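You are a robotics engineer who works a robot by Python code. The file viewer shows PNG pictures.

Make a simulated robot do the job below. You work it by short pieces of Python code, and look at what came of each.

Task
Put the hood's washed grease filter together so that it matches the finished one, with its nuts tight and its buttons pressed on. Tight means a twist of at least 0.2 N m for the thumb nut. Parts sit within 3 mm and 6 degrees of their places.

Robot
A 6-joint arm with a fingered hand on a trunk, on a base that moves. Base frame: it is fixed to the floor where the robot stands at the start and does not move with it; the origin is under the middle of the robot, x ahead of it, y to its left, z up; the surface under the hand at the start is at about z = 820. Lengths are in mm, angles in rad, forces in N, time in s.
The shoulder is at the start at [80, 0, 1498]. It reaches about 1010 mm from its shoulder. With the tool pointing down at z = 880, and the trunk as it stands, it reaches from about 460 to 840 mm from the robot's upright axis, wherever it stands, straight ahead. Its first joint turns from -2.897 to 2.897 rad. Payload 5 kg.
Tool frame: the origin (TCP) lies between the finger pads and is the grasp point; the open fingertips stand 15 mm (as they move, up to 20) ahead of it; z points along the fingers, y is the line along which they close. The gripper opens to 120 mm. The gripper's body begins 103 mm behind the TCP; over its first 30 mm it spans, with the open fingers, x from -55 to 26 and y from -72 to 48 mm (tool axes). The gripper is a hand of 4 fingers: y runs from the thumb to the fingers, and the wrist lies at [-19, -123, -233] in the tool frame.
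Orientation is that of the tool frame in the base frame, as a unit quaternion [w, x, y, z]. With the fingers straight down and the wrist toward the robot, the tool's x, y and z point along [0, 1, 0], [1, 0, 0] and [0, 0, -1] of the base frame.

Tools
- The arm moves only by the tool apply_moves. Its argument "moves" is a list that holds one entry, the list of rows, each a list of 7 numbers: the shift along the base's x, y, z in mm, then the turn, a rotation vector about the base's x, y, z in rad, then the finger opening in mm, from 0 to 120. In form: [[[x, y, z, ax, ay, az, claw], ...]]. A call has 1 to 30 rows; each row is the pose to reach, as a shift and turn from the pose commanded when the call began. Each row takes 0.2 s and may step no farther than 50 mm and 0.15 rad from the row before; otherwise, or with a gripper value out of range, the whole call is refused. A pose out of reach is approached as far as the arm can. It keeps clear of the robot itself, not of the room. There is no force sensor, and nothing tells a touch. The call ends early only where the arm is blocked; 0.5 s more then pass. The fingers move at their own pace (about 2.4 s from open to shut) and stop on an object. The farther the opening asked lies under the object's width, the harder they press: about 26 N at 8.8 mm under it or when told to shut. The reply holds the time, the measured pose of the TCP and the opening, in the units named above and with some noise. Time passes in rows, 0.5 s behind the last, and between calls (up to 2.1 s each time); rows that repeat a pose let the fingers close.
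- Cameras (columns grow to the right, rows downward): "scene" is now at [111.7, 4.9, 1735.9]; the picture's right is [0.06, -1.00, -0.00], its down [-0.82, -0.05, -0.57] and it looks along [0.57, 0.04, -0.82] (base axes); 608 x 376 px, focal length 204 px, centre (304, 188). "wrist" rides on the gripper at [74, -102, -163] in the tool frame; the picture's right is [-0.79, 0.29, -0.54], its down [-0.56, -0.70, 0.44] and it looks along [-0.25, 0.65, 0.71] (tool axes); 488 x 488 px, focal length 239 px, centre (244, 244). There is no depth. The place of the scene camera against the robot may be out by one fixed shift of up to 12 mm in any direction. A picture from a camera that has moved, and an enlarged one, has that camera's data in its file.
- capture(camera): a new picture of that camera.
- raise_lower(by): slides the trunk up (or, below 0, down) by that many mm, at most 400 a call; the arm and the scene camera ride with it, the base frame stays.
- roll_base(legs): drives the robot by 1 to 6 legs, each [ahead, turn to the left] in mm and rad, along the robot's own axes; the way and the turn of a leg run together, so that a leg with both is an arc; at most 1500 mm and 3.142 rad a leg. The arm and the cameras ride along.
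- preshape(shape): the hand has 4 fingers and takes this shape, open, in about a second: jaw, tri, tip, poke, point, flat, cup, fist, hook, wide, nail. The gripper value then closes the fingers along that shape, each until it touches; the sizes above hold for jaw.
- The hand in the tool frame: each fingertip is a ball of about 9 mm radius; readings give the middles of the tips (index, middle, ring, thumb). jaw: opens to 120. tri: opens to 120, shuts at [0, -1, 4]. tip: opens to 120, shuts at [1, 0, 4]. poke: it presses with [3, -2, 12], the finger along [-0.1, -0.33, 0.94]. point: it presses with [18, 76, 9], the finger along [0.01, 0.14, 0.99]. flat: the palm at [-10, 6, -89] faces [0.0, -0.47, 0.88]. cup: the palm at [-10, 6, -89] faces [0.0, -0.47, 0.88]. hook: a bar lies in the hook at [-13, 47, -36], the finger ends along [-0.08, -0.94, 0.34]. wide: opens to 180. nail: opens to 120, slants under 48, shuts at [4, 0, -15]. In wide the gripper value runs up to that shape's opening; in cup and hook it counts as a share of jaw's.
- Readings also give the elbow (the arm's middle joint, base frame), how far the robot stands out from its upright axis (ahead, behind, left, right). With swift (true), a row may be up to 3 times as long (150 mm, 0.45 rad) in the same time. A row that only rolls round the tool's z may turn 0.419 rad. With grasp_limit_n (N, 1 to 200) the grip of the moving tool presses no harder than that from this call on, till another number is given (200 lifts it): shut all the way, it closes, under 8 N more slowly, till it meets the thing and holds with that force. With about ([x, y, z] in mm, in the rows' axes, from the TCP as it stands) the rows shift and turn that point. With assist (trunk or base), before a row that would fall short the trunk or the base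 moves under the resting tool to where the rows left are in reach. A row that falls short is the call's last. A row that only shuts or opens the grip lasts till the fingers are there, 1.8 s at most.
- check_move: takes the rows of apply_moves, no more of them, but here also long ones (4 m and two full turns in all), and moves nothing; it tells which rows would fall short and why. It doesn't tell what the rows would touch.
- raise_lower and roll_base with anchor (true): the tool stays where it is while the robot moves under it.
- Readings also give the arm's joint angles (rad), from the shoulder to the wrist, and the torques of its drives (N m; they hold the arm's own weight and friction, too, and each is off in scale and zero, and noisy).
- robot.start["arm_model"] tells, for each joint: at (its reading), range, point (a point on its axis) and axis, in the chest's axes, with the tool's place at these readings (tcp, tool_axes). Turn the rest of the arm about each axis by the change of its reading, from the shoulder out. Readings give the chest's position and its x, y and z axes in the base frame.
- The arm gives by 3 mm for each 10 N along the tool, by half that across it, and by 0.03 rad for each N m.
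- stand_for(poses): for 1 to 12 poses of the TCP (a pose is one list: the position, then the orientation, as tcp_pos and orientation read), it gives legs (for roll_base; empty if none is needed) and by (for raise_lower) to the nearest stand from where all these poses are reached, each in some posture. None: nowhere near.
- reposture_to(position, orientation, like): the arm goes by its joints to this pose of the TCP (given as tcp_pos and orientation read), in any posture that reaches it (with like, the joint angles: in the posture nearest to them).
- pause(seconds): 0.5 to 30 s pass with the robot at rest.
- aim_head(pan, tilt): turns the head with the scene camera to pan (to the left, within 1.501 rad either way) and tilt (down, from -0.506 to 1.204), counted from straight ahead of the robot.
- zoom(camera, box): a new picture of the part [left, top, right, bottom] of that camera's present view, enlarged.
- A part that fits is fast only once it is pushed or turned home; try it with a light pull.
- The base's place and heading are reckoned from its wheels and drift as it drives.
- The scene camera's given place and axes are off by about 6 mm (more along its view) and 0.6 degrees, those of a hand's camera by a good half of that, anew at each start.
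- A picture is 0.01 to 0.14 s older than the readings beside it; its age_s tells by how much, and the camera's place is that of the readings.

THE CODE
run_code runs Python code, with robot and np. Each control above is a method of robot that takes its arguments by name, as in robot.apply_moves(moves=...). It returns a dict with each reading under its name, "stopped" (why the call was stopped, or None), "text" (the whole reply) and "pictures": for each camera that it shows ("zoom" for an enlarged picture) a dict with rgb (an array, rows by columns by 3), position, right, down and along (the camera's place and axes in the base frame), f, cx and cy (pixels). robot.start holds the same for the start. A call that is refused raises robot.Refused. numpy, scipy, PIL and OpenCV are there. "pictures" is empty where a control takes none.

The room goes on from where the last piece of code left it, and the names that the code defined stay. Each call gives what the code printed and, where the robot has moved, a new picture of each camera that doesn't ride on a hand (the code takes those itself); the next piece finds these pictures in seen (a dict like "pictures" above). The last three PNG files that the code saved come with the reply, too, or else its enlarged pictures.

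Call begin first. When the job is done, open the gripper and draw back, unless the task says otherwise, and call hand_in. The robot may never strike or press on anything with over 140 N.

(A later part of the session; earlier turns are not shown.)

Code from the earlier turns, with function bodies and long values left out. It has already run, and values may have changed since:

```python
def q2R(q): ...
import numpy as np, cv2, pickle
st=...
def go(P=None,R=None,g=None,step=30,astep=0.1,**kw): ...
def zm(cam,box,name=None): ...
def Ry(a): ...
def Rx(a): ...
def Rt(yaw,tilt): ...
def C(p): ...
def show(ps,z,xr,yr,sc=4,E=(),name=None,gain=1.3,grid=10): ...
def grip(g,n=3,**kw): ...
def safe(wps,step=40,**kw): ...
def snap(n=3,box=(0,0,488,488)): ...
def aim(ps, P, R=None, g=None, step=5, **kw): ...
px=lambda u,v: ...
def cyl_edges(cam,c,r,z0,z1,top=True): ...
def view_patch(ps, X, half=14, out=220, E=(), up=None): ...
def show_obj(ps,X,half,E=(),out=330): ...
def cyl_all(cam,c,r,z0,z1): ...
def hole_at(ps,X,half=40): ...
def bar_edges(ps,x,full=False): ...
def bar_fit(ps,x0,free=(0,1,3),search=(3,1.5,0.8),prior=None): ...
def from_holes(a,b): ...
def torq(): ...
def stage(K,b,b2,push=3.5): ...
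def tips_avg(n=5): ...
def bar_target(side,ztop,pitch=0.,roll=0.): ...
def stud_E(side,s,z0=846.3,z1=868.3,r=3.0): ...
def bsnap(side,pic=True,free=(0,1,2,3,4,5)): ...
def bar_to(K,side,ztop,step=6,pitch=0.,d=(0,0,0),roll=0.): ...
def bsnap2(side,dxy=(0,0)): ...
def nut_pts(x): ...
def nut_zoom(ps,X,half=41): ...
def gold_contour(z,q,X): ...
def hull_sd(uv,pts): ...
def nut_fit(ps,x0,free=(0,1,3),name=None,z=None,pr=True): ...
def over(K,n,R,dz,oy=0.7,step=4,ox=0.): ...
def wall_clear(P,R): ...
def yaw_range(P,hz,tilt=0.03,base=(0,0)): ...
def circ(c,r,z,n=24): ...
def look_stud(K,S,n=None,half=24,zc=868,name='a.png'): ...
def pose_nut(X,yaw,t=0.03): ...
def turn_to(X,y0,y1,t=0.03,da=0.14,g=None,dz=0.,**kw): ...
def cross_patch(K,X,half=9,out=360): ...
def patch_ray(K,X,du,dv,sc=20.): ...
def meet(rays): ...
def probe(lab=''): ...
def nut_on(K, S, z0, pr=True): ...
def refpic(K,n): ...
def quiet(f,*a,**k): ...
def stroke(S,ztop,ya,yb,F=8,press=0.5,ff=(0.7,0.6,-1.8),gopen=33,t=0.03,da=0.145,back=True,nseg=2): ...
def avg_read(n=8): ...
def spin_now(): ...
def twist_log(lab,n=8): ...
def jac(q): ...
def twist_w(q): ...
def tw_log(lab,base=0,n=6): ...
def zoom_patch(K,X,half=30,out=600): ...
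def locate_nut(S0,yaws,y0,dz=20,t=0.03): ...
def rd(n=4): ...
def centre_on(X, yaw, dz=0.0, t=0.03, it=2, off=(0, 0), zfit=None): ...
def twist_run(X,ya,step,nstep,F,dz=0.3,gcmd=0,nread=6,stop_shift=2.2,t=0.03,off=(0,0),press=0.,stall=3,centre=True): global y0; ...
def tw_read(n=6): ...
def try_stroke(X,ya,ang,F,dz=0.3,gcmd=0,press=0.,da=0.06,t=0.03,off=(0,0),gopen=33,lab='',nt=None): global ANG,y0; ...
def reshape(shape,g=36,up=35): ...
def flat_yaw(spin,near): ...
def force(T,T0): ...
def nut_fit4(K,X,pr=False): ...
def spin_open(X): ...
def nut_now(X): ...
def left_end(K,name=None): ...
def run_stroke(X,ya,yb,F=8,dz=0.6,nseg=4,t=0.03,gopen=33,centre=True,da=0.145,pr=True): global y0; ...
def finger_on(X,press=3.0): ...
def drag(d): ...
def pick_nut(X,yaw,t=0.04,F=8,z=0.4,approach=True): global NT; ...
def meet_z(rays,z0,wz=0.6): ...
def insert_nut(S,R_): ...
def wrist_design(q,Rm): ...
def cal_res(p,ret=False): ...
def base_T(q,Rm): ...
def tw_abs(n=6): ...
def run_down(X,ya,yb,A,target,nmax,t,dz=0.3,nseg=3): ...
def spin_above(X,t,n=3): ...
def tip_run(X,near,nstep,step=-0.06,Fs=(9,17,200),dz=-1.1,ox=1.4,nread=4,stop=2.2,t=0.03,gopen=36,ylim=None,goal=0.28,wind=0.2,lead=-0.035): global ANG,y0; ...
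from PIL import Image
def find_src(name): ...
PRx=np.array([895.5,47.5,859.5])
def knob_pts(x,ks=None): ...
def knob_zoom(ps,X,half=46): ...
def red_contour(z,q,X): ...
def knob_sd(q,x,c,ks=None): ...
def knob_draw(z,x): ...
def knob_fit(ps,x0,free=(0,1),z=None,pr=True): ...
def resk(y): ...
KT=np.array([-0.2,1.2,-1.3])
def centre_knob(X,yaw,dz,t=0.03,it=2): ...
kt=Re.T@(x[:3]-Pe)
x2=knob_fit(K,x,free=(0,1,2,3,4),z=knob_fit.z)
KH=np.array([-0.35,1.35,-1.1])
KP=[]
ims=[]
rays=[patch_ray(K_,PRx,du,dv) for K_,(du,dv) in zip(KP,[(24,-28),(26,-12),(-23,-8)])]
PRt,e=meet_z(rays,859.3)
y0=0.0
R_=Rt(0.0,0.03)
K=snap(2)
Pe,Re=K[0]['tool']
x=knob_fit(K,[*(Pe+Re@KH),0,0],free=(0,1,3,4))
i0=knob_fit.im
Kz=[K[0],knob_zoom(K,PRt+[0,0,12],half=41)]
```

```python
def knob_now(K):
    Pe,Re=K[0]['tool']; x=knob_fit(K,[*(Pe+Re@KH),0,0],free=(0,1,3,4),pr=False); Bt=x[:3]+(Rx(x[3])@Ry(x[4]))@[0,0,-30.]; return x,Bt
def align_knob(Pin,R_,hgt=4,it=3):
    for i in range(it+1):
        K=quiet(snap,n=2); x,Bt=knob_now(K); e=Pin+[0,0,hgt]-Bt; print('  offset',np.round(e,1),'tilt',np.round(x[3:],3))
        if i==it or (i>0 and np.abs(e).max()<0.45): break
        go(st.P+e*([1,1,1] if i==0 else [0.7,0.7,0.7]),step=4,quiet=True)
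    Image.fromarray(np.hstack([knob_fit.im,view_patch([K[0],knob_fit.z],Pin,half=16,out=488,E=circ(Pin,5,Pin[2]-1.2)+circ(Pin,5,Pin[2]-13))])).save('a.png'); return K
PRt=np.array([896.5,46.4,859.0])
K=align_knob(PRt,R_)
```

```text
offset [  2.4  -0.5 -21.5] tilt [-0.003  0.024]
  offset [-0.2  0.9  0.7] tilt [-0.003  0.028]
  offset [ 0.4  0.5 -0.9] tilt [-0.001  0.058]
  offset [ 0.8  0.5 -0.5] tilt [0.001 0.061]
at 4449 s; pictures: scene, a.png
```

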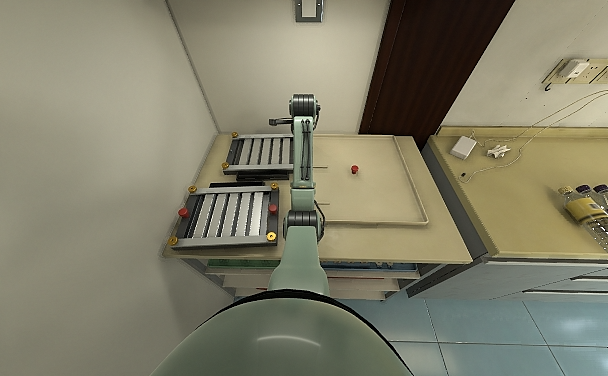

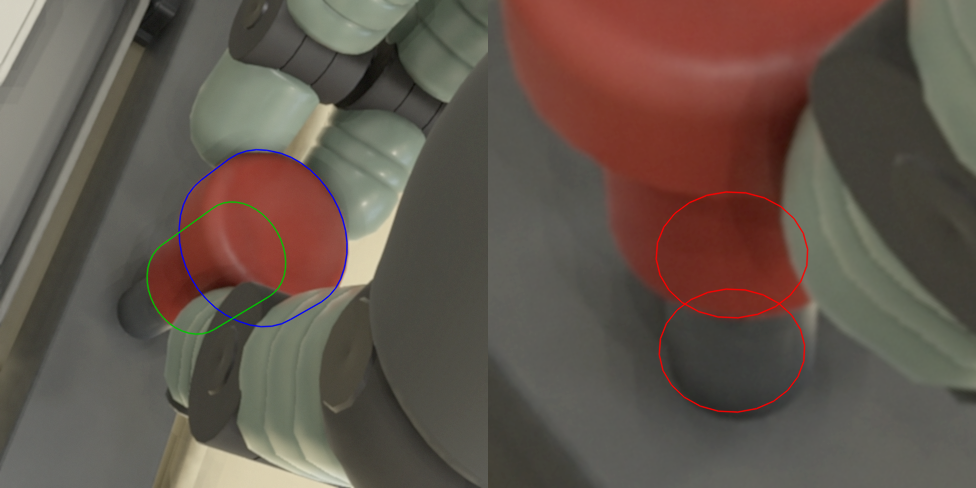

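```python
print(st.last['fingertips'],st.last['finger_gap'])
go(st.P+[0,0,4],step=4,quiet=True)
grip(0,grasp_limit_n=14); 
for i in range(3):
    P,T,ft,gp=rd(2); K=quiet(snap,n=2); x,Bt=knob_now(K); Pe,Re=K[0]['tool']; print(np.round(x[3:],3),'top in tool',(Re.T@(x[:3]-Pe)).round(2),'bottom',(Re.T@(Bt-Pe)).round(2),ft[[0,1,3]].round(1).tolist())
Image.fromarray(knob_fit.im).save('a.png')
```

```text
[[10.6, 16.9, 4.8], [-12.5, 18.5, 4.9], [-33.4, -4.8, -76.8], [-0.9, -21.2, 3.0]] 19.5
gap 19.4 tips [12.0, 17.0, 4.2] [-0.6, -19.5, 3.2] tcp [897.3, 46.5, 894.6]
[0.02  0.032] top in tool [-0.35  2.06 -1.08] bottom [ 0.21  0.36 28.86] [[12.0, 17.0, 4.2], [-11.3, 17.2, 4.2], [-0.6, -19.5, 3.2]]
[0.02  0.033] top in tool [-0.36  2.08 -1.08] bottom [ 0.21  0.35 28.86] [[12.0, 17.0, 4.2], [-11.3, 17.2, 4.2], [-0.6, -19.5, 3.2]]
[0.007 0.026] top in tool [ 0.1   2.   -1.08] bottom [ 0.27  0.47 28.88] [[11.8, 16.7, 4.2], [-11.3, 17.2, 4.2], [-0.6, -19.5, 3.2]]
at 4455 s; pictures: scene, a.png
```

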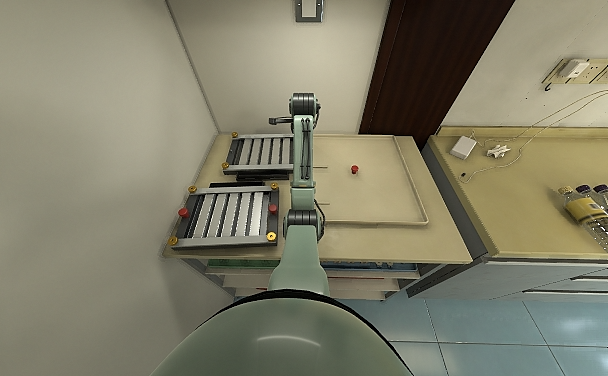

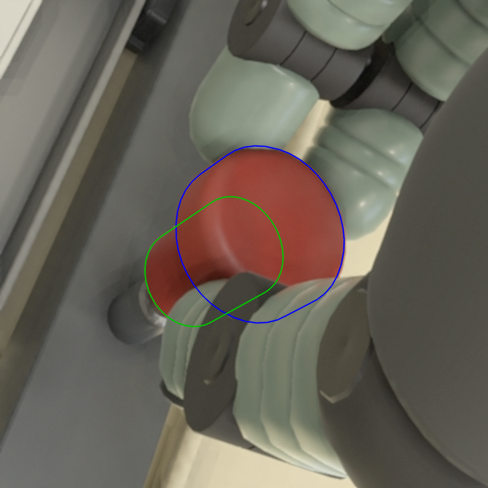

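```python
def lower_knob(Pin,n=12,dz=-1.5,lim=-3.0):
    K=quiet(snap,n=2); x,Bt=knob_now(K); Pe,Re=K[0]['tool']; bt=Re.T@(Bt-Pe)
    P0,T0,_,_=rd(3); d0=(st.P-P0)[2]
    for k in range(n):
        go(st.P+[0,0,dz],step=1,quiet=True); P,T,ft,_=rd(2); F=force(T,T0); pu=(st.P-P)[2]-d0; b=P+Re@bt-Pin
        print('  bottom above pin top %.1f  push %.1f'%(b[2],pu),'F',np.round(F,1),'xy',np.round(b[:2],1),'thumb',ft[3].round(1))
        if pu<lim/2 and F[2]<lim: break
    K=quiet(snap,n=2); x,Bt=knob_now(K); print('knob',x.round(3),'bottom-pin',(Bt-Pin).round(1))
    Image.fromarray(np.hstack([knob_fit.im,view_patch([K[0],knob_fit.z],Pin,half=20,out=488,E=circ(Pin,8.5,Pin[2]-14))])).save('a.png'); return K
K=align_knob(PRt,R_,hgt=3,it=2)
K=lower_knob(PRt,n=8)
```

```text
offset [-1.6 -0.7 -4.6] tilt [0.007 0.026]
  offset [ 1.1 -0.8  0. ] tilt [0.007 0.028]
  offset [0.4 0.3 0.1] tilt [0.007 0.028]
  bottom above pin top 1.3  push -0.1 F [ 0.2  0.  -0.2] xy [-0.1  2.5] thumb [ -0.6 -19.5   3.2]
  bottom above pin top 0.1  push -0.4 F [-0.1 -0.5  0.2] xy [0.6 0.5] thumb [ -0.6 -19.5   3.2]
  bottom above pin top -1.5  push -0.3 F [ 0.3 -0.1 -0.1] xy [-0.4  0.7] thumb [ -0.6 -19.5   3.2]
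  bottom above pin top -3.6  push 0.4 F [ 0.4 -0.3 -0.1] xy [0.4 0.2] thumb [  1.2 -17.6   3.5]
  bottom above pin top -6.5  push 1.7 F [ 0.5 -0.8 -0.5] xy [-0.4 -0.6] thumb [ -0.3 -17.9   3.4]
  bottom above pin top -6.7  push 0.4 F [ 0.3 -0.1  0.1] xy [0.6 0.3] thumb [ -0.3 -17.9   3.4]
  bottom above pin top -6.2  push -1.6 F [-0.4 -0.5  0.2] xy [0.3 0.4] thumb [ -0.7 -18.4   3.3]
  bottom above pin top -8.6  push -0.6 F [-1.6 -0.6 -0.1] xy [0.9 0.2] thumb [ -0.7 -18.4   3.3]
knob [898.119  45.704 880.276   0.022   0.054] bottom-pin [ 0.  -0.  -8.7]
at 4473 s; pictures: scene, a.png
```

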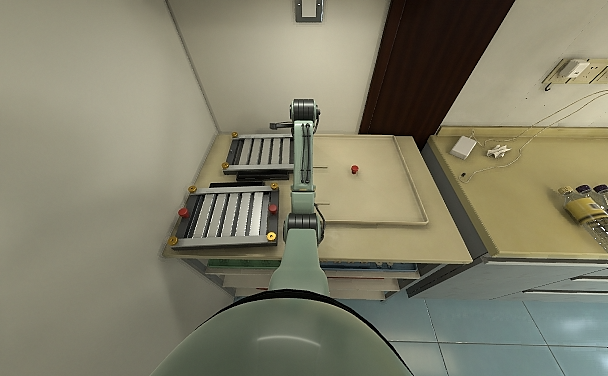

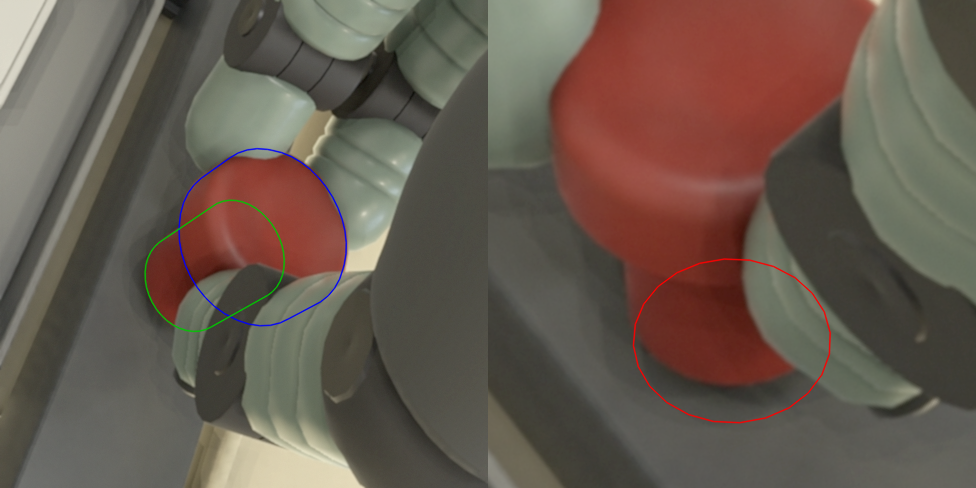

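```python
print(st.last['fingertips'])
K=lower_knob(PRt,n=7,lim=-3.5); i0=np.array(Image.open('a.png'))
grip(38); go(st.P+[0,0,22],step=8,quiet=True)
K=snap(2); x=knob_fit(K,[PRt[0],PRt[1],877.],free=(0,1,2)); 
Image.fromarray(np.hstack([i0,knob_fit.im])).save('a.png')
```

```text
[[10.7, 15.5, 5.5], [-12.0, 16.4, 3.9], [-33.4, -4.8, -76.8], [-0.7, -18.4, 3.3]]
  bottom above pin top -10.3  push 0.1 F [0.7 0.1 0. ] xy [-0.6  0. ] thumb [ -0.1 -18.5   2.8]
  bottom above pin top -12.5  push 0.8 F [-1.2 -0.4  0.2] xy [-0.5  0.6] thumb [  0.5 -18.6   2.2]
  bottom above pin top -13.9  push 0.7 F [-0.5 -0.7  0.5] xy [ 0.4 -0.3] thumb [  0.5 -18.6   2.2]
  bottom above pin top -14.4  push -0.3 F [-1.3 -0.5 -2.1] xy [-1.  -1.9] thumb [  0.5 -18.6   2.2]
  bottom above pin top -14.7  push -1.5 F [-1.  -1.8 -3.7] xy [-0.7 -1.8] thumb [ -0.7 -18.    3.7]
  bottom above pin top -14.8  push -2.9 F [-0.2 -1.8 -5.6] xy [-0.7 -1.7] thumb [ -0.7 -18.    3.7]
knob [896.262  44.553 874.328   0.009   0.009] bottom-pin [ -0.5  -1.6 -14.7]
gap 38.9 tips [11.0, 27.6, 4.8] [0.3, -28.5, 3.0] tcp [896.3, 44.7, 869.5]
tool [895.7  45.6 891.9] cmd-tool [ 1.3  0.2 -2.4] rot [ 0.001 -0.003  0.006] gap 38.9
knob [894.92  46.73 876.73] [0. 0.] inl 214 / 257
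at 4489 s; pictures: scene, a.png
```

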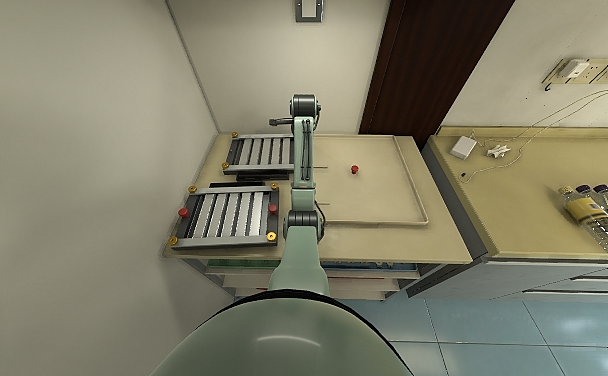

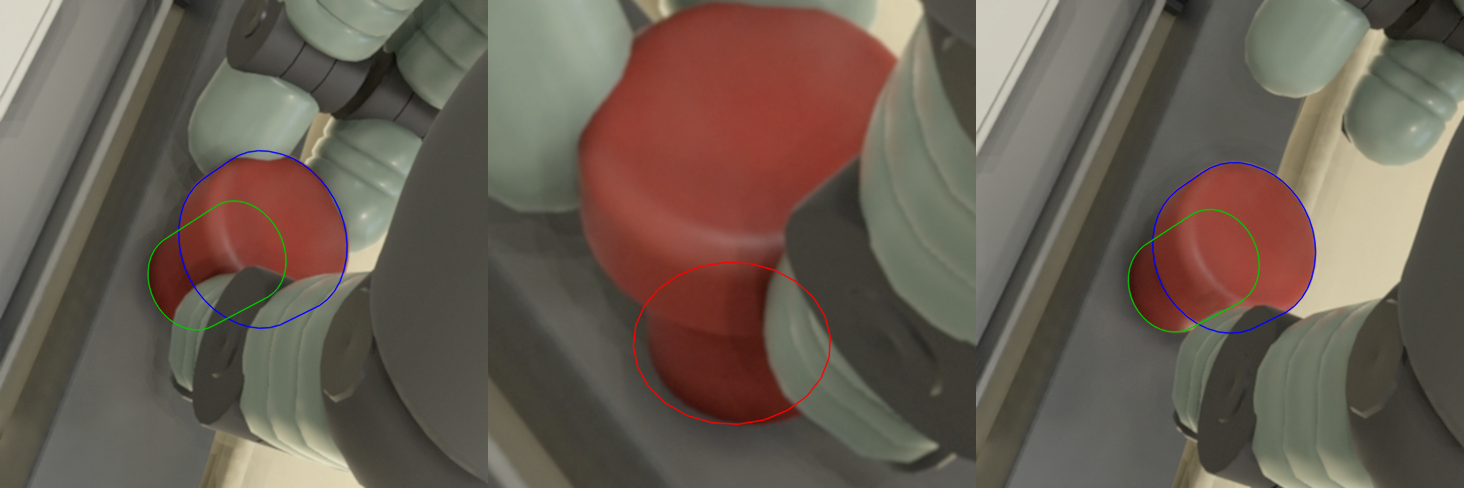

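```python
def locate_knob(X,yaws,dz=26,t=0.03,rep=1):
    global y0
    V=[]
    for yw in yaws:
        turn_to(np.array(X[:3])+[0,0,dz],y0,yw,t=t); y0=yw
        for j in range(rep):
            K=quiet(snap,n=1); x=knob_fit(K,X[:3],pr=False); o=C(K[0])['position']; d=(x[:3]-[0,0,9])-o; V.append((o,d/np.linalg.norm(d)))
    Xm,e=meet(V); Xm=Xm+[0,0,9]; print('knob top',Xm.round(2),e); return Xm
NT=KT.copy()
KR=locate_knob(np.array([896.,46,876]),(0.9,0.0,-0.9),rep=2)
turn_to(KR+[0,0,45],y0,0.0); y0=0.0
r=robot.preshape(shape='poke'); st.g=120; st.last=r; print(r['fingertips']); grip(0,grasp_limit_n=200); print(st.last['fingertips'])
K=snap(2); x=knob_fit(K,KR); Image.fromarray(knob_fit.im).save('a.png'); Image.fromarray(K[0]['rgb']).resize((976,976)).save('w.png')
```

```text
knob top [895.48  46.07 875.73] [0.43, 0.46, 0.34, 0.36, 0.17, 0.2]
[[3.0, 5.8, 4.8], [-12.4, -3.5, -53.1], [-33.5, -9.8, -60.6], [15.4, -2.7, -43.8]]
gap 0.0 tips [4.5, 1.1, 4.2] [8.1, -3.1, -49.0] tcp [892.6, 45.7, 921.3]
[[4.5, 1.1, 4.2], [-11.7, -4.3, -54.4], [-32.7, -9.3, -65.3], [8.1, -3.1, -49.0]]
tool [892.8  45.8 921.4] cmd-tool [ 1.5  0.5 -2. ] rot [ 0.004 -0.001  0.008] gap 0.0
knob [895.29  45.97 875.73] [0. 0.] inl 231 / 231
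at 4502 s; pictures: scene, a.png, w.png
```

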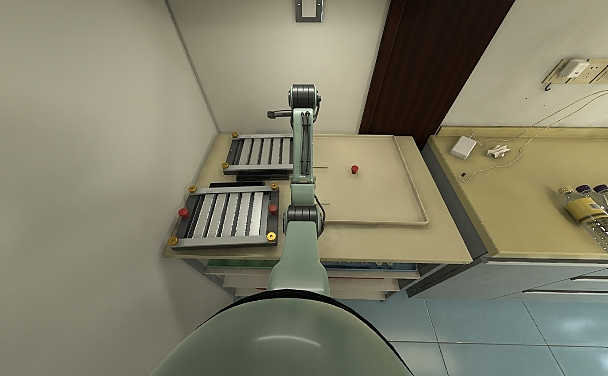

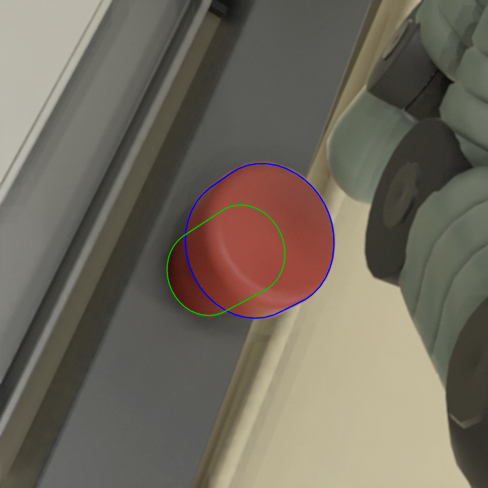

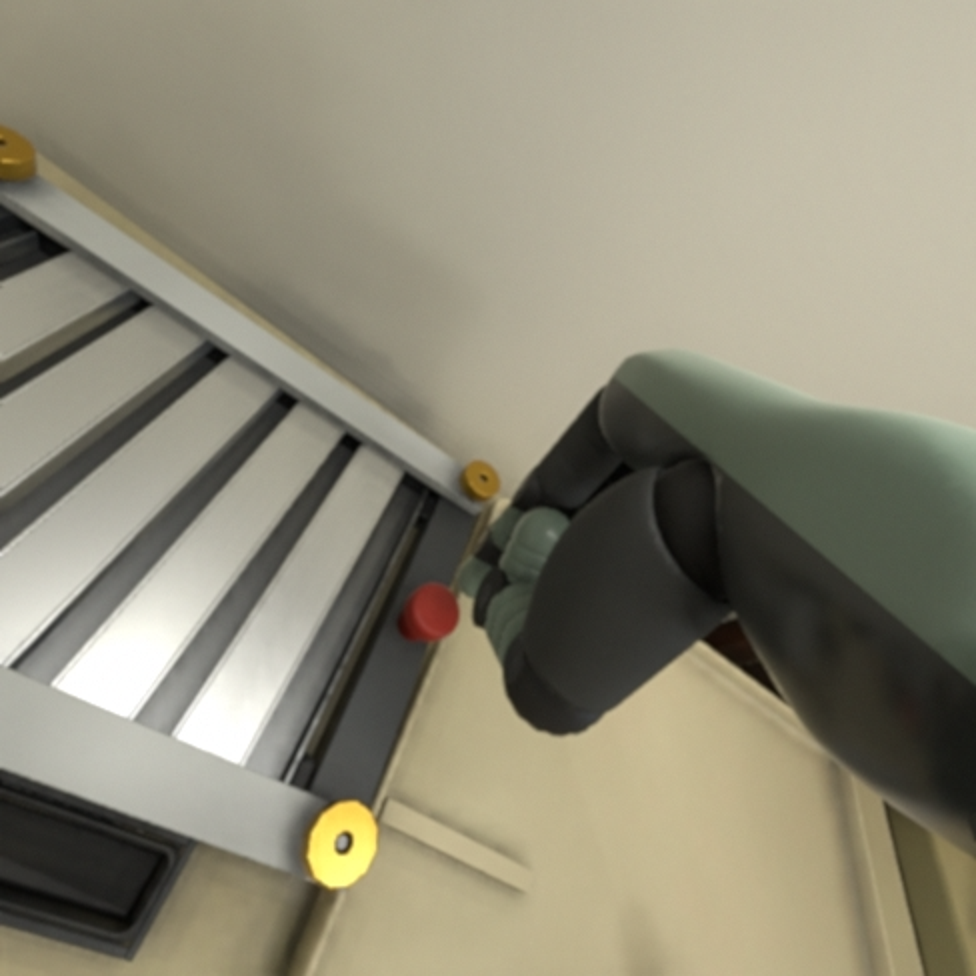

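```python
def press_knob(X,yaw,Fmax=30,t=0.03,nmax=22,dz=-1.5):
    R_=Rt(yaw,t); tp=np.array(st.last['fingertips'][0])
    for i in range(2):
        K=quiet(snap,n=1); aim(K,X+[0,0,9+4]-R_@tp,R_,step=5)
    K=quiet(snap,n=1); Pe,Re=K[0]['tool']; P0,T0,ft,_=rd(4); d0=(st.P-P0)[2]; Ps=st.P.copy(); c0=Pe-P0; L=[]
    for k in range(nmax):
        go(st.P+[0,0,dz],step=1,quiet=True); P,T,ft,_=rd(2); F=force(T,T0); Rm=q2R(st.last['orientation']); b=P+Rm@ft[0]-X-[0,0,9]
        print('  tip above top %.1f xy'%b[2],b[:2].round(1),'push %.1f'%((st.P-P)[2]-d0),'F',F.round(1),'tip',ft[0].round(1)); L.append((b[2],F[2]))
        if F[2]<-Fmax or np.hypot(*b[:2])>7 or (st.P-P)[2]-d0<-20: break
    K=quiet(snap,n=2); im=zoom_patch(K,X-[0,0,10],half=30,out=488)
    go(Ps+[0,0,2],step=3,quiet=True); Image.fromarray(im).save('a.png'); return L
L=press_knob(KR,0.0)
```

```text
tip above top 2.8 xy [0.6 0.1] push -1.4 F [0.1 0.2 0.2] tip [4.5 1.1 4.2]
  tip above top 0.6 xy [1.2 0.9] push 0.0 F [ 0.5 -0.1 -0.9] tip [4.4 0.4 3.5]
  tip above top -0.3 xy [1.3 0.1] push -1.0 F [ 0.3 -0.4 -2.3] tip [3.9 1.4 3.9]
  tip above top 1.1 xy [0.1 1.3] push -3.7 F [ 0.2 -0.3 -5.2] tip [4.1 1.1 3.7]
  tip above top 0.2 xy [0.2 0.5] push -4.0 F [ 0.1 -0.  -5.5] tip [4.2 0.7 3.4]
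  tip above top 0.2 xy [-0.2 -1.8] push -6.0 F [-0.3 -0.1 -9.3] tip [3.2 0.  4. ]
  tip above top 0.1 xy [ 0.5 -1. ] push -7.6 F [ -0.1  -0.5 -12.1] tip [3.8 0.7 4.1]
  tip above top -1.1 xy [-0.4  0.9] push -7.6 F [  0.2   1.6 -13. ] tip [3.8 1.  3.8]
  tip above top -1.1 xy [-1.4  1.3] push -9.2 F [  1.3   0.1 -13.7] tip [ 4.3 -0.1  3.9]
  tip above top -0.4 xy [-0.9  1.3] push -11.0 F [  2.2  -0.2 -16.8] tip [4.2 0.8 3.6]
  tip above top -0.1 xy [-0.1  1.2] push -12.5 F [  1.6  -0.4 -19.8] tip [4.2 1.6 3.2]
  tip above top -0.0 xy [0.2 1.2] push -14.0 F [  1.9  -0.3 -20.9] tip [4.2 1.6 3.2]
  tip above top 0.0 xy [0.5 1.2] push -15.5 F [  1.9  -0.4 -23.7] tip [4.2 1.6 3.2]
  tip above top 0.0 xy [0.2 1.2] push -17.0 F [  0.7  -0.1 -24.9] tip [4.2 1.6 3.2]
  tip above top -1.1 xy [-0.9 -0.2] push -18.6 F [  1.5  -0.4 -27.7] tip [ 3.2 -0.4  4.3]
  tip above top -1.7 xy [-0.2  0.2] push -19.7 F [  2.8  -0.1 -30.2] tip [ 3.9 -0.5  4.4]
at 4537 s; pictures: scene, a.png
```

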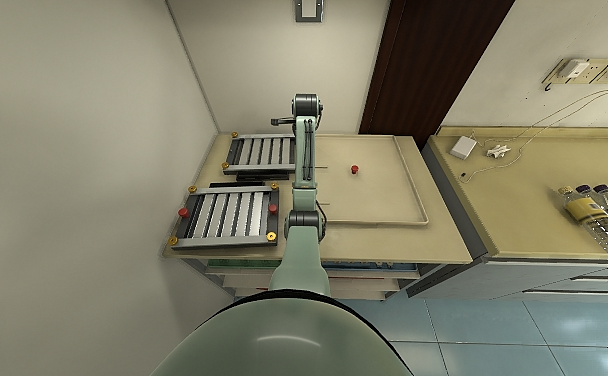

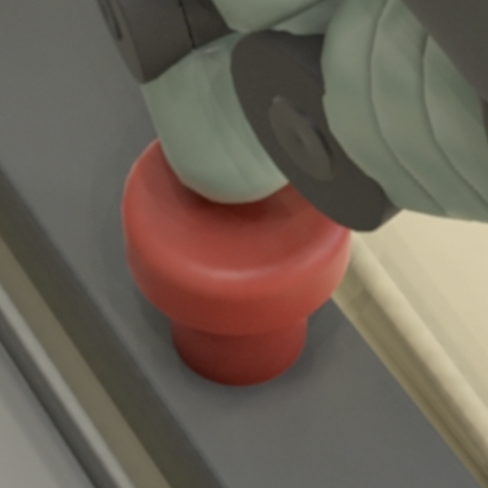

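```python
go(st.P+[0,0,30],step=10,quiet=True)
r=robot.preshape(shape='tri'); st.g=120; st.last=r; quiet(grip,38)
KR=locate_knob(KR,(0.9,0.0,-0.9),rep=2)
turn_to(KR+[0,0,26],y0,0.0); y0=0.0
def pull_test(X,yaw,F=10,n=6,t=0.03):
    x,K=centre_knob(X,yaw,10,t=t,it=1); x,K=centre_knob(X,yaw,-0.5,t=t,it=2)
    quiet(grip,0,grasp_limit_n=F); K=quiet(snap,n=1); x0=knob_fit(K,X,free=(0,1,2)); i0=zoom_patch(K,X-[0,0,10],half=30,out=488)
    P0,T0,_,_=rd(4); Ps=st.P.copy()
    for k in range(n):
        go(st.P+[0,0,1.2],step=1,quiet=True); P,T,ft,gp=rd(2); Fz=force(T,T0); print('  cmd up %.1f  hand up %.1f'%(st.P[2]-Ps[2],P[2]-P0[2]),'F',Fz.round(1),'gap %.1f'%gp)
        if Fz[2]>3.5: break
    K=quiet(snap,n=1); x1=knob_fit(K,X,free=(0,1,2)); i1=zoom_patch(K,X-[0,0,10],half=30,out=488)
    go(Ps,step=2,quiet=True); Image.fromarray(np.hstack([i0,i1])).save('a.png')
pull_test(KR,0.0)
```

```text
knob top [896.11  45.99 873.51] [0.28, 0.28, 0.82, 0.8, 0.55, 0.6]
  knob [896.8  46.3] err [  3.3  -0.4 -18.9]
  knob [897.   46.7] err [-1.5  0.6  0.7]
  knob [897.   46.7] err [-1.5  0.6 -9.8]
  knob [897.6  44.5] err [ 1.  -1.2 -0.8]
  knob [896.6  45.6] err [-0.6  0.4  0.7]
knob [895.5   46.5  875.49] [0. 0.] inl 191 / 276
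  cmd up 1.2  hand up 0.2 F [ 0.8  0.3 -0.1] gap 15.9
  cmd up 2.4  hand up 0.3 F [1.1 0.  2.6] gap 16.2
  cmd up 3.6  hand up 1.3 F [ 2.8 -2.   3.9] gap 15.8
knob [894.78  46.93 876.17] [0. 0.] inl 187 / 276
at 4567 s; pictures: scene, a.png
```

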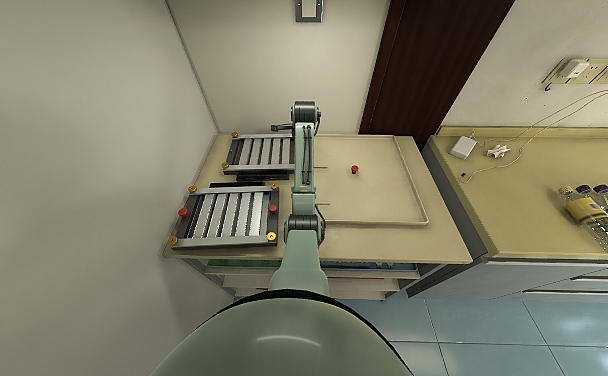

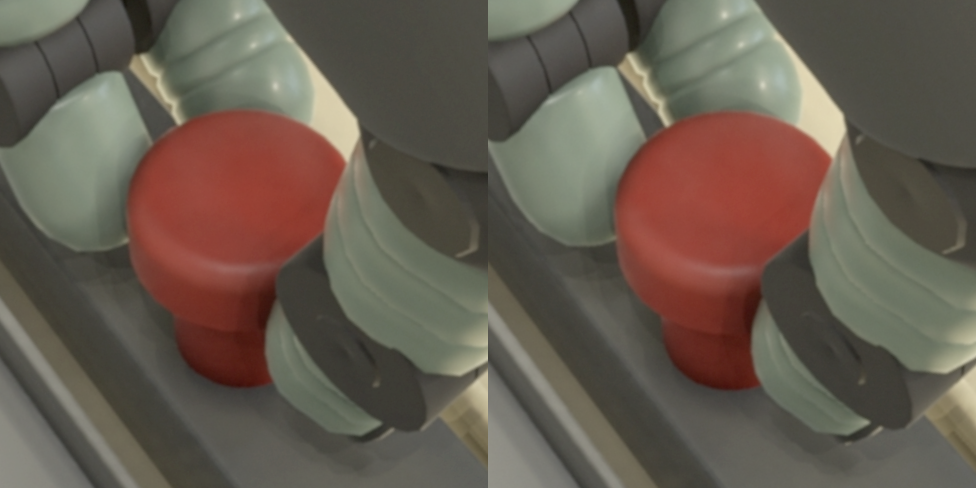

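```python
quiet(grip,38); go(st.P+[0,0,24],step=8,quiet=True)
KR=np.array([896.,46.2,875.0])
turn_to(KR+[0,0,24],y0,1.3); y0=1.3
x,K=centre_knob(KR,1.3,10,it=1); x,K=centre_knob(KR,1.3,-0.5,it=2)
grip(0,grasp_limit_n=10); grip(0,grasp_limit_n=22)
def slide(d,n,Fmax=22):
    P0,T0,_,_=rd(3); Ps=st.P.copy(); d=np.array(d,float)
    for k in range(1,n+1):
        go(Ps+d*k/n,step=1.5,quiet=True); P,T,ft,gp=rd(1); F=force(T,T0); print('  cmd',(st.P-Ps).round(1),'moved',(P-P0).round(1),'F',F.round(1),'gap %.1f'%gp,'thumb',ft[3].round(1))
        if np.hypot(*F[:2])>Fmax or gp>24 or gp<10: print('stop'); break
    return Ps,P0
Ps,P0=slide([2,20,0],5)
K=snap(2); Image.fromarray(zoom_patch(K,K[0]['tool'][0]-[0,0,10],half=50,out=600)).save('a.png')
```

```text
knob [896.3  47.2] err [  2.1   0.3 -16.9]
  knob [896.4  46.2] err [-1.5  0.1  0.9]
  knob [896.4  46.2] err [-1.4  0.1 -9.7]
  knob [895.7  46.2] err [ 0.7 -0.6  0.1]
  knob [896.1  46.3] err [-0.  -0.3 -0.2]
gap 17.5 tips [9.9, 18.9, 5.3] [-0.3, -20.2, 4.2] tcp [896.3, 45.8, 873.1]
gap 16.8 tips [12.3, 17.2, 4.9] [0.8, -18.2, 3.9] tcp [896.2, 45.9, 873.1]
  cmd [0.4 4.  0. ] moved [-1.   0.1  0.7] F [-0.8  4.6  0.4] gap 16.1 thumb [ -0.3 -19.9   3.2]
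  cmd [0.8 8.  0. ] moved [-1.3  0.9  0.5] F [ 2.7 10.4 -0.5] gap 15.5 thumb [ -0.2 -21.7   4.1]
  cmd [ 1.2 12.   0. ] moved [-1.2  2.8  0.6] F [ 2.6 15.4 -0.3] gap 15.0 thumb [ -0.3 -21.8   3.4]
  cmd [ 1.6 16.   0. ] moved [-0.4  7.1  1. ] F [ 0.2 16.2 -0.9] gap 14.9 thumb [ -0.9 -23.4   4.4]
  cmd [ 2. 20.  0.] moved [-0.7  8.2  0.3] F [-0.2 18.9 -1.8] gap 14.6 thumb [ -1.3 -24.3   4.7]
tool [895.4  54.3 874. ] cmd-tool [ 3.5 10.7 -2.8] rot [ 0.012 -0.004  0.011] gap 14.6
at 4589 s; pictures: scene, a.png
```

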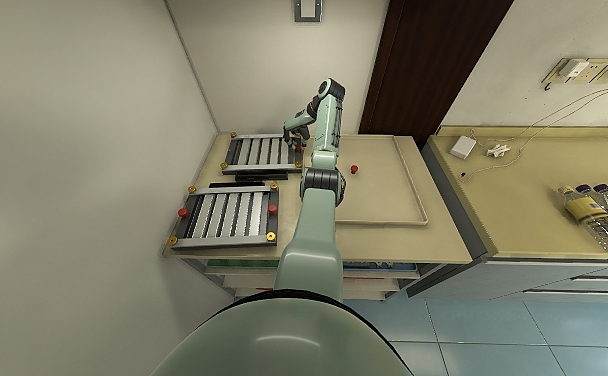

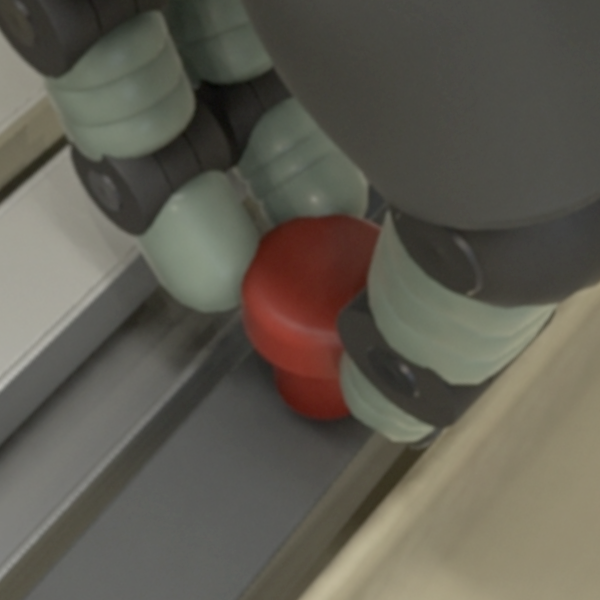

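```python
x=knob_fit(K,[896,48,875.]); 
_,T0s,_,_=rd(1)
grip(0,grasp_limit_n=200); print(st.last['fingertips'])
for k in range(4):
    go(st.P+[0.6,3,0],step=1.5,quiet=True); P,T,ft,gp=rd(1); K=quiet(snap,n=1); x=knob_fit(K,[x[0],x[1]+2,875.],pr=False)
    print('knob',x[:2].round(1),'cmd-tool',(st.P-P).round(1),'dF',force(T,T0s).round(1),'gap %.1f'%gp,'thumb',ft[3].round(1),'index',ft[0].round(1))
    if (st.P-P)[1]>17: break
Image.fromarray(zoom_patch(K,K[0]['tool'][0]-[0,0,10],half=50,out=600)).save('a.png')
```

```text
knob [895.72  49.13 875.  ] [0. 0.] inl 134 / 267
gap 14.5 tips [10.1, 11.6, 3.3] [-1.3, -24.3, 4.7] tcp [895.8, 54.2, 873.4]
[[10.1, 11.6, 3.3], [-11.3, 11.8, 3.2], [-33.1, -5.2, -77.8], [-1.3, -24.3, 4.7]]
knob [897.4  53.6] cmd-tool [ 1.8  9.  -2.9] dF [ 1.9 -0.8  0. ] gap 13.9 thumb [ -1.3 -24.3   4.7] index [10.2  9.3  1.8]
knob [898.   56.3] cmd-tool [ 2.   8.9 -2.7] dF [ 1.5 -2.   2.1] gap 13.8 thumb [ -1.3 -24.3   4.7] index [10.2  9.3  1.8]
knob [898.3  59.8] cmd-tool [ 1.9  8.3 -3. ] dF [ 1.6 -1.7 -0.7] gap 13.8 thumb [ -2.4 -24.6   3.5] index [10.2  9.3  1.8]
knob [899.7  61.3] cmd-tool [ 0.8 10.1 -2.6] dF [ 1.3 -1.7  0.8] gap 13.8 thumb [ -2.3 -25.    5.2] index [10.2  9.3  1.8]
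at 4597 s; pictures: scene, a.png
```

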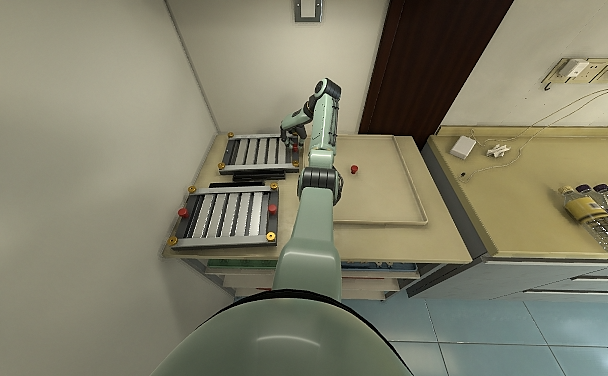

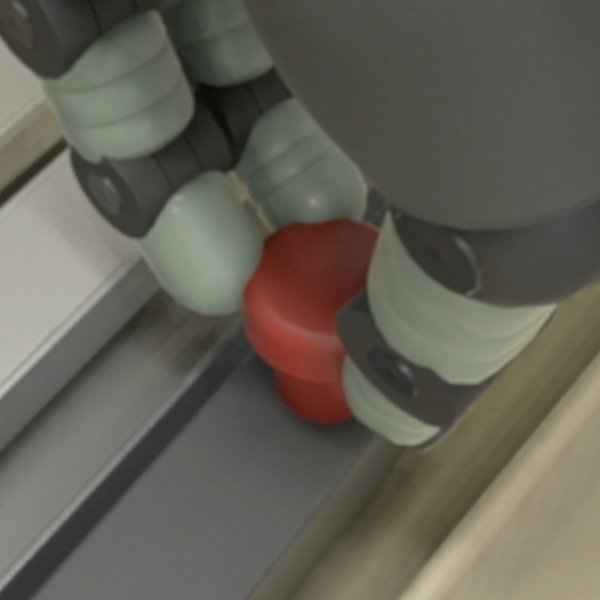

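```python
go(st.P+[0,0,-1],step=1,quiet=True)
for k in range(9):
    go(st.P+[0.7,3,0],step=1.5,quiet=True); P,T,ft,gp=rd(1); K=quiet(snap,n=1); x=knob_fit(K,[x[0],x[1]+2,875.],pr=False)
    print('knob',x[:2].round(1),'cmd-tool',(st.P-P).round(1),'dF',force(T,T0s).round(1),'gap %.1f'%gp,'thumb',ft[3].round(1),'index',ft[0].round(1))
    if (st.P-P)[1]>15 or gp<11 or x[1]>81: break
# ease off: bring the command back over the button before opening
go(np.array([x[0]+0.8,x[1]-0.8,st.P[2]]),step=2,quiet=True); P,T,ft,gp=rd(1); print((st.P-P).round(1),ft[[0,3]].round(1))
grip(38); go(st.P+[0,0,28],step=8,quiet=True)
K=snap(2); x=knob_fit(K,[x[0],x[1],875.]); KR=x[:3].copy(); Image.fromarray(knob_fit.im).save('a.png'); zm('scene',[170,110,340,215],'s.png')
```

```text
knob [901.7  65.5] cmd-tool [ 0.6  8.6 -4.1] dF [-0.4 -2.4 -0.8] gap 14.0 thumb [ -2.3 -25.    5.2] index [10.2  9.3  1.8]
knob [901.4  66.9] cmd-tool [ 1.9 10.9 -5. ] dF [ 0.6 -1.  -0.2] gap 14.0 thumb [ -2.3 -25.    5.2] index [10.2  9.3  1.8]
knob [902.8  73. ] cmd-tool [ 0.9  7.  -5.1] dF [-0.7 -2.6 -0.2] gap 13.9 thumb [ -2.3 -25.    5.2] index [10.2  9.3  1.8]
knob [902.4  73.1] cmd-tool [ 1.4  9.7 -5. ] dF [ 2.5  0.3 -1. ] gap 13.9 thumb [ -1.6 -26.1   5.3] index [10.2  9.3  1.8]
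knob [902.4  75.2] cmd-tool [ 2.9 10.5 -4.3] dF [ 1.   0.5 -2.4] gap 13.9 thumb [ -1.6 -26.1   5.3] index [10.   9.3  2.1]
knob [903.7  77.6] cmd-tool [ 2.1 11.5 -5.1] dF [ 1.1  0.9 -1.3] gap 13.7 thumb [ -1.6 -26.1   5.3] index [10.   9.3  2.1]
knob [904.   81.6] cmd-tool [ 2.4  9.7 -4.3] dF [ 1.9 -1.2 -1.6] gap 13.7 thumb [ -1.6 -26.1   5.3] index [10.   9.3  2.1]
[ 2.1 -2.2 -4.8] [[ 11.6  12.7   2.7]
 [ -0.9 -21.5   4.4]]
gap 37.3 tips [11.3, 28.0, 4.9] [0.1, -29.9, 4.2] tcp [903.8, 80.4, 873.1]
tool [903.9  80.4 899.9] cmd-tool [ 0.9  0.5 -1.7] rot [ 0.002 -0.003  0.007] gap 37.3
knob [904.01  81.36 875.  ] [0. 0.] inl 204 / 249
at 4616 s; pictures: scene, a.png, s.png
```

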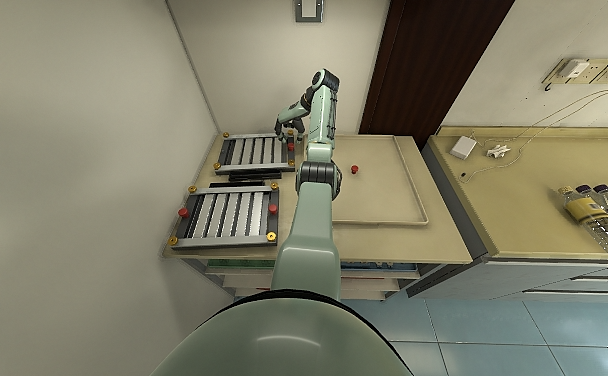

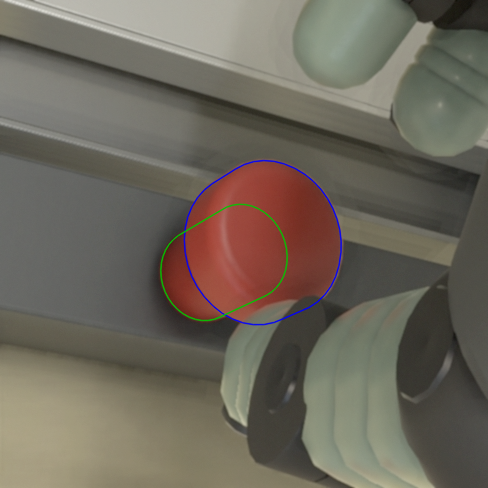

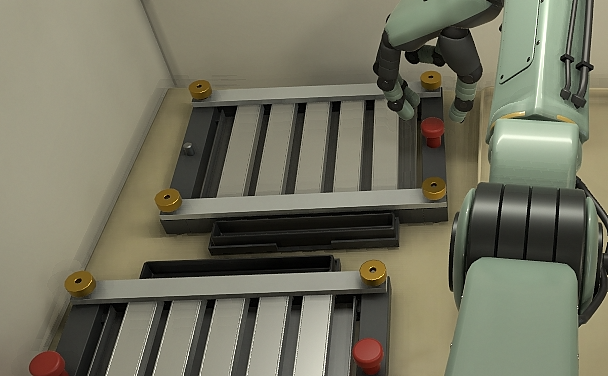

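```python
for hz in (1195,1230,1260,1300):
    print(hz,'b2',yaw_range(np.array([790,-172,857.]),hz),'PL',yaw_range(np.array([892,372,880.]),hz),yaw_range(np.array([892,372,925.]),hz))
turn_to(KR+[0,0,60],y0,0.3,dz=0); y0=0.3
safe([(*pose_nut([790,-172,935.],0.3,0.03),38)],step=30)
K=snap(2); a=show(K,856,(730,850),(-230,-110),5); Image.fromarray(a).save('a.png')
x=knob_fit(K,[790,-172,855.9]); B2x=x[:3].copy(); Image.fromarray(knob_fit.im).save('b.png')
```

```text
1195 b2 [(-1.5, 1.1)] PL [(0.3, 1.5)] [(0.3, 1.5)]
1230 b2 [(-1.7, 1.3)] PL [(0.3, 1.4)] [(0.3, 1.5)]
1260 b2 [(-1.8, 1.8)] PL [(0.3, 1.4)] [(0.3, 1.5)]
1300 b2 [(-2.0, 1.7)] PL [(0.3, 1.3)] [(0.3, 1.4)]
tool [ 787.7 -173.1  937.6] cmd-tool [ 1.2  0.9 -3.9] rot [-0.002 -0.     0.007] gap 37.0
knob [ 785.13 -174.55  855.9 ] [0. 0.] inl 211 / 211
at 4621 s; pictures: scene, a.png, b.png
```

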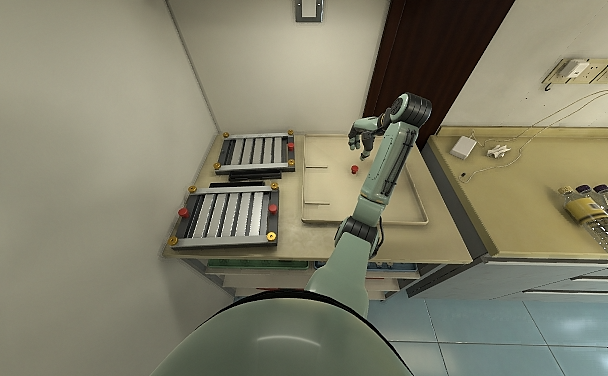

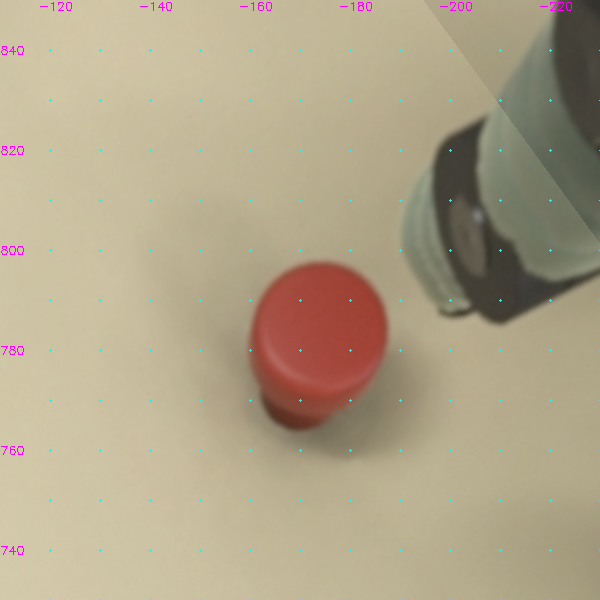

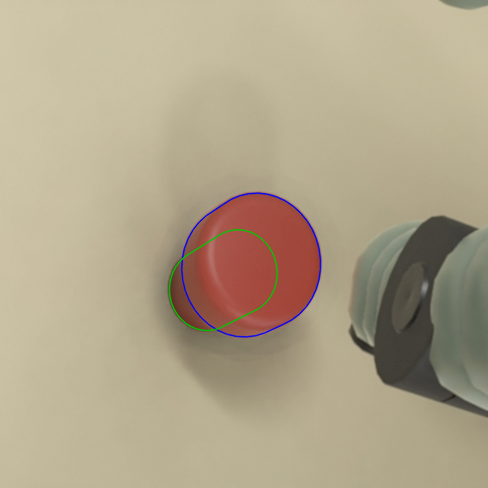

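```python
K=quiet(snap,n=1); aim(K,*pose_nut(B2x+[0,0,30],0.3,0.03),step=12)
x,K=centre_knob(B2x,0.3,14,it=1)
x,K=centre_knob(B2x,0.3,-0.6,it=3)
Pe,Re=K[0]['tool']; kt=Re.T@(x[:3]-Pe); print('in tool',kt.round(1)); i0=knob_fit.im
if np.abs(kt-[-0.2,1.2,-1.9]).max()<1.3:
    grip(0,grasp_limit_n=7); grip(0,grasp_limit_n=10)
    K=snap(2); x=knob_fit(K,x,free=(0,1,3,4)); Pe,Re=K[0]['tool']; kt=Re.T@(x[:3]-Pe); print('in tool',kt.round(2))
    go(st.P+[0,0,8],step=4,quiet=True); go(st.P+[0,0,60],step=8,quiet=True)
    K=snap(2); Pe,Re=K[0]['tool']; x=knob_fit(K,[*(Pe+Re@kt),x[3],x[4]],free=(0,1,3,4)); print('in tool',(Re.T@(x[:3]-Pe)).round(2),st.last['fingertips'])
    x2=knob_fit(K,x,free=(0,1,2,3,4),z=knob_fit.z); print('in tool',(Re.T@(x2[:3]-Pe)).round(2))
Image.fromarray(np.hstack([i0,knob_fit.im])).save('a.png')
```

```text
knob [ 783.5 -174.2] err [ -1.5  -0.6 -13.8]
  knob [ 784.  -174.7] err [ 0.4  0.3 -1.3]
  knob [ 784.1 -174.7] err [  0.5   0.2 -15.9]
  knob [ 782.6 -174.6] err [-1.   0.1  1. ]
  knob [ 784.2 -174.1] err [ 1.2 -0.1 -1. ]
  knob [ 784.5 -175.1] err [ 0.6 -0.3  0.1]
in tool [-0.6  1.7 -2. ]
gap 17.7 tips [11.9, 16.5, 5.2] [-0.2, -19.6, 3.2] tcp [783.2, -174.7, 854.0]
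gap 18.5 tips [11.9, 16.5, 5.2] [0.4, -20.0, 2.6] tcp [783.2, -174.7, 854.0]
tool [ 782.7 -174.9  853.7] cmd-tool [ 1.5  0.8 -2.6] rot [-0.002 -0.002  0.008] gap 18.5
knob [ 784.57 -175.21  855.9 ] [0.003 0.017] inl 177 / 273
in tool [-0.8   1.76 -2.18]
tool [ 781.4 -174.2  920.5] cmd-tool [ 2.9  0.1 -1.4] rot [-0.002 -0.001  0.007] gap 18.6
knob [ 783.16 -174.56  922.7 ] [-0.006  0.006] inl 169 / 270
in tool [-0.83  1.68 -2.18] [[11.9, 16.5, 5.2], [-11.6, 17.4, 3.4], [-33.4, -4.6, -78.1], [0.9, -19.5, 3.5]]
knob [ 782.96 -174.53  922.89] [-0.006  0.003] inl 170 / 270
in tool [-0.74  1.5  -2.39]
at 4636 s; pictures: scene, a.png
```

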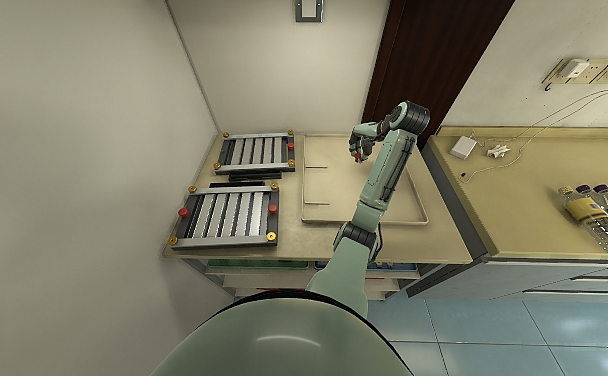

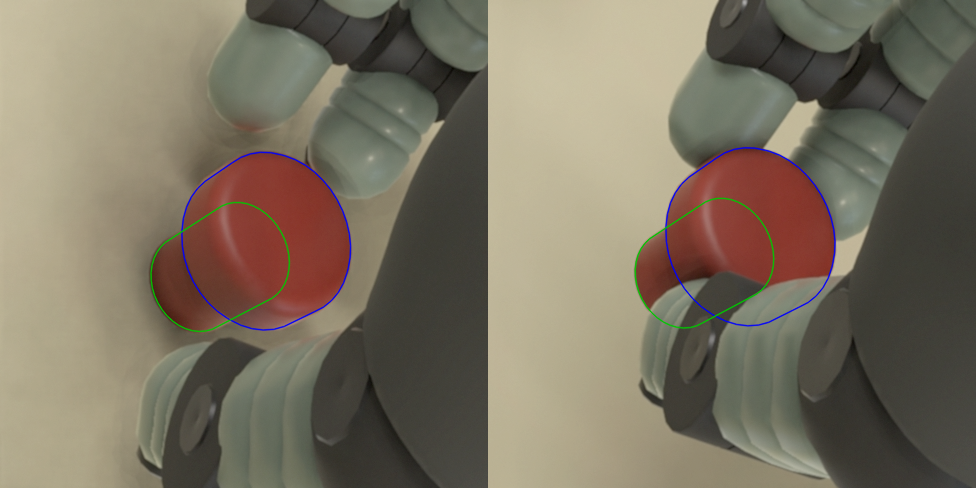

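```python
KH=np.array([-0.7,1.45,-2.5]); NT=KH.copy()
wps=[(*pose_nut([800,-150,935.],0.3,0.03),None),(*pose_nut([870,200,935.],0.8,0.03),None),(*pose_nut([890,365,925.],0.8,0.03),None)]
print([round(wall_clear(w[0],w[1]),1) for w in wps]); safe(wps,step=22); y0=0.8
K=snap(2); x,Bt=knob_now(K); print(x.round(3),st.last['fingertips'])
Image.fromarray(show(K,859,(840,940),(320,420),6)).save('a.png'); Image.fromarray(K[0]['rgb']).resize((976,976)).save('w.png')
```

```text
[np.float64(201.2), np.float64(132.2), np.float64(38.0)]
tool [885.6 364.4 926. ] cmd-tool [ 3.   0.1 -3.6] rot [ 0.001 -0.001  0.009] gap 17.7
[887.    364.344 928.561  -0.028  -0.007] [[10.6, 16.2, 5.7], [-11.6, 17.4, 3.4], [-33.4, -4.6, -78.1], [-0.8, -20.4, 3.6]]
at 4642 s; pictures: scene, a.png, w.png
```

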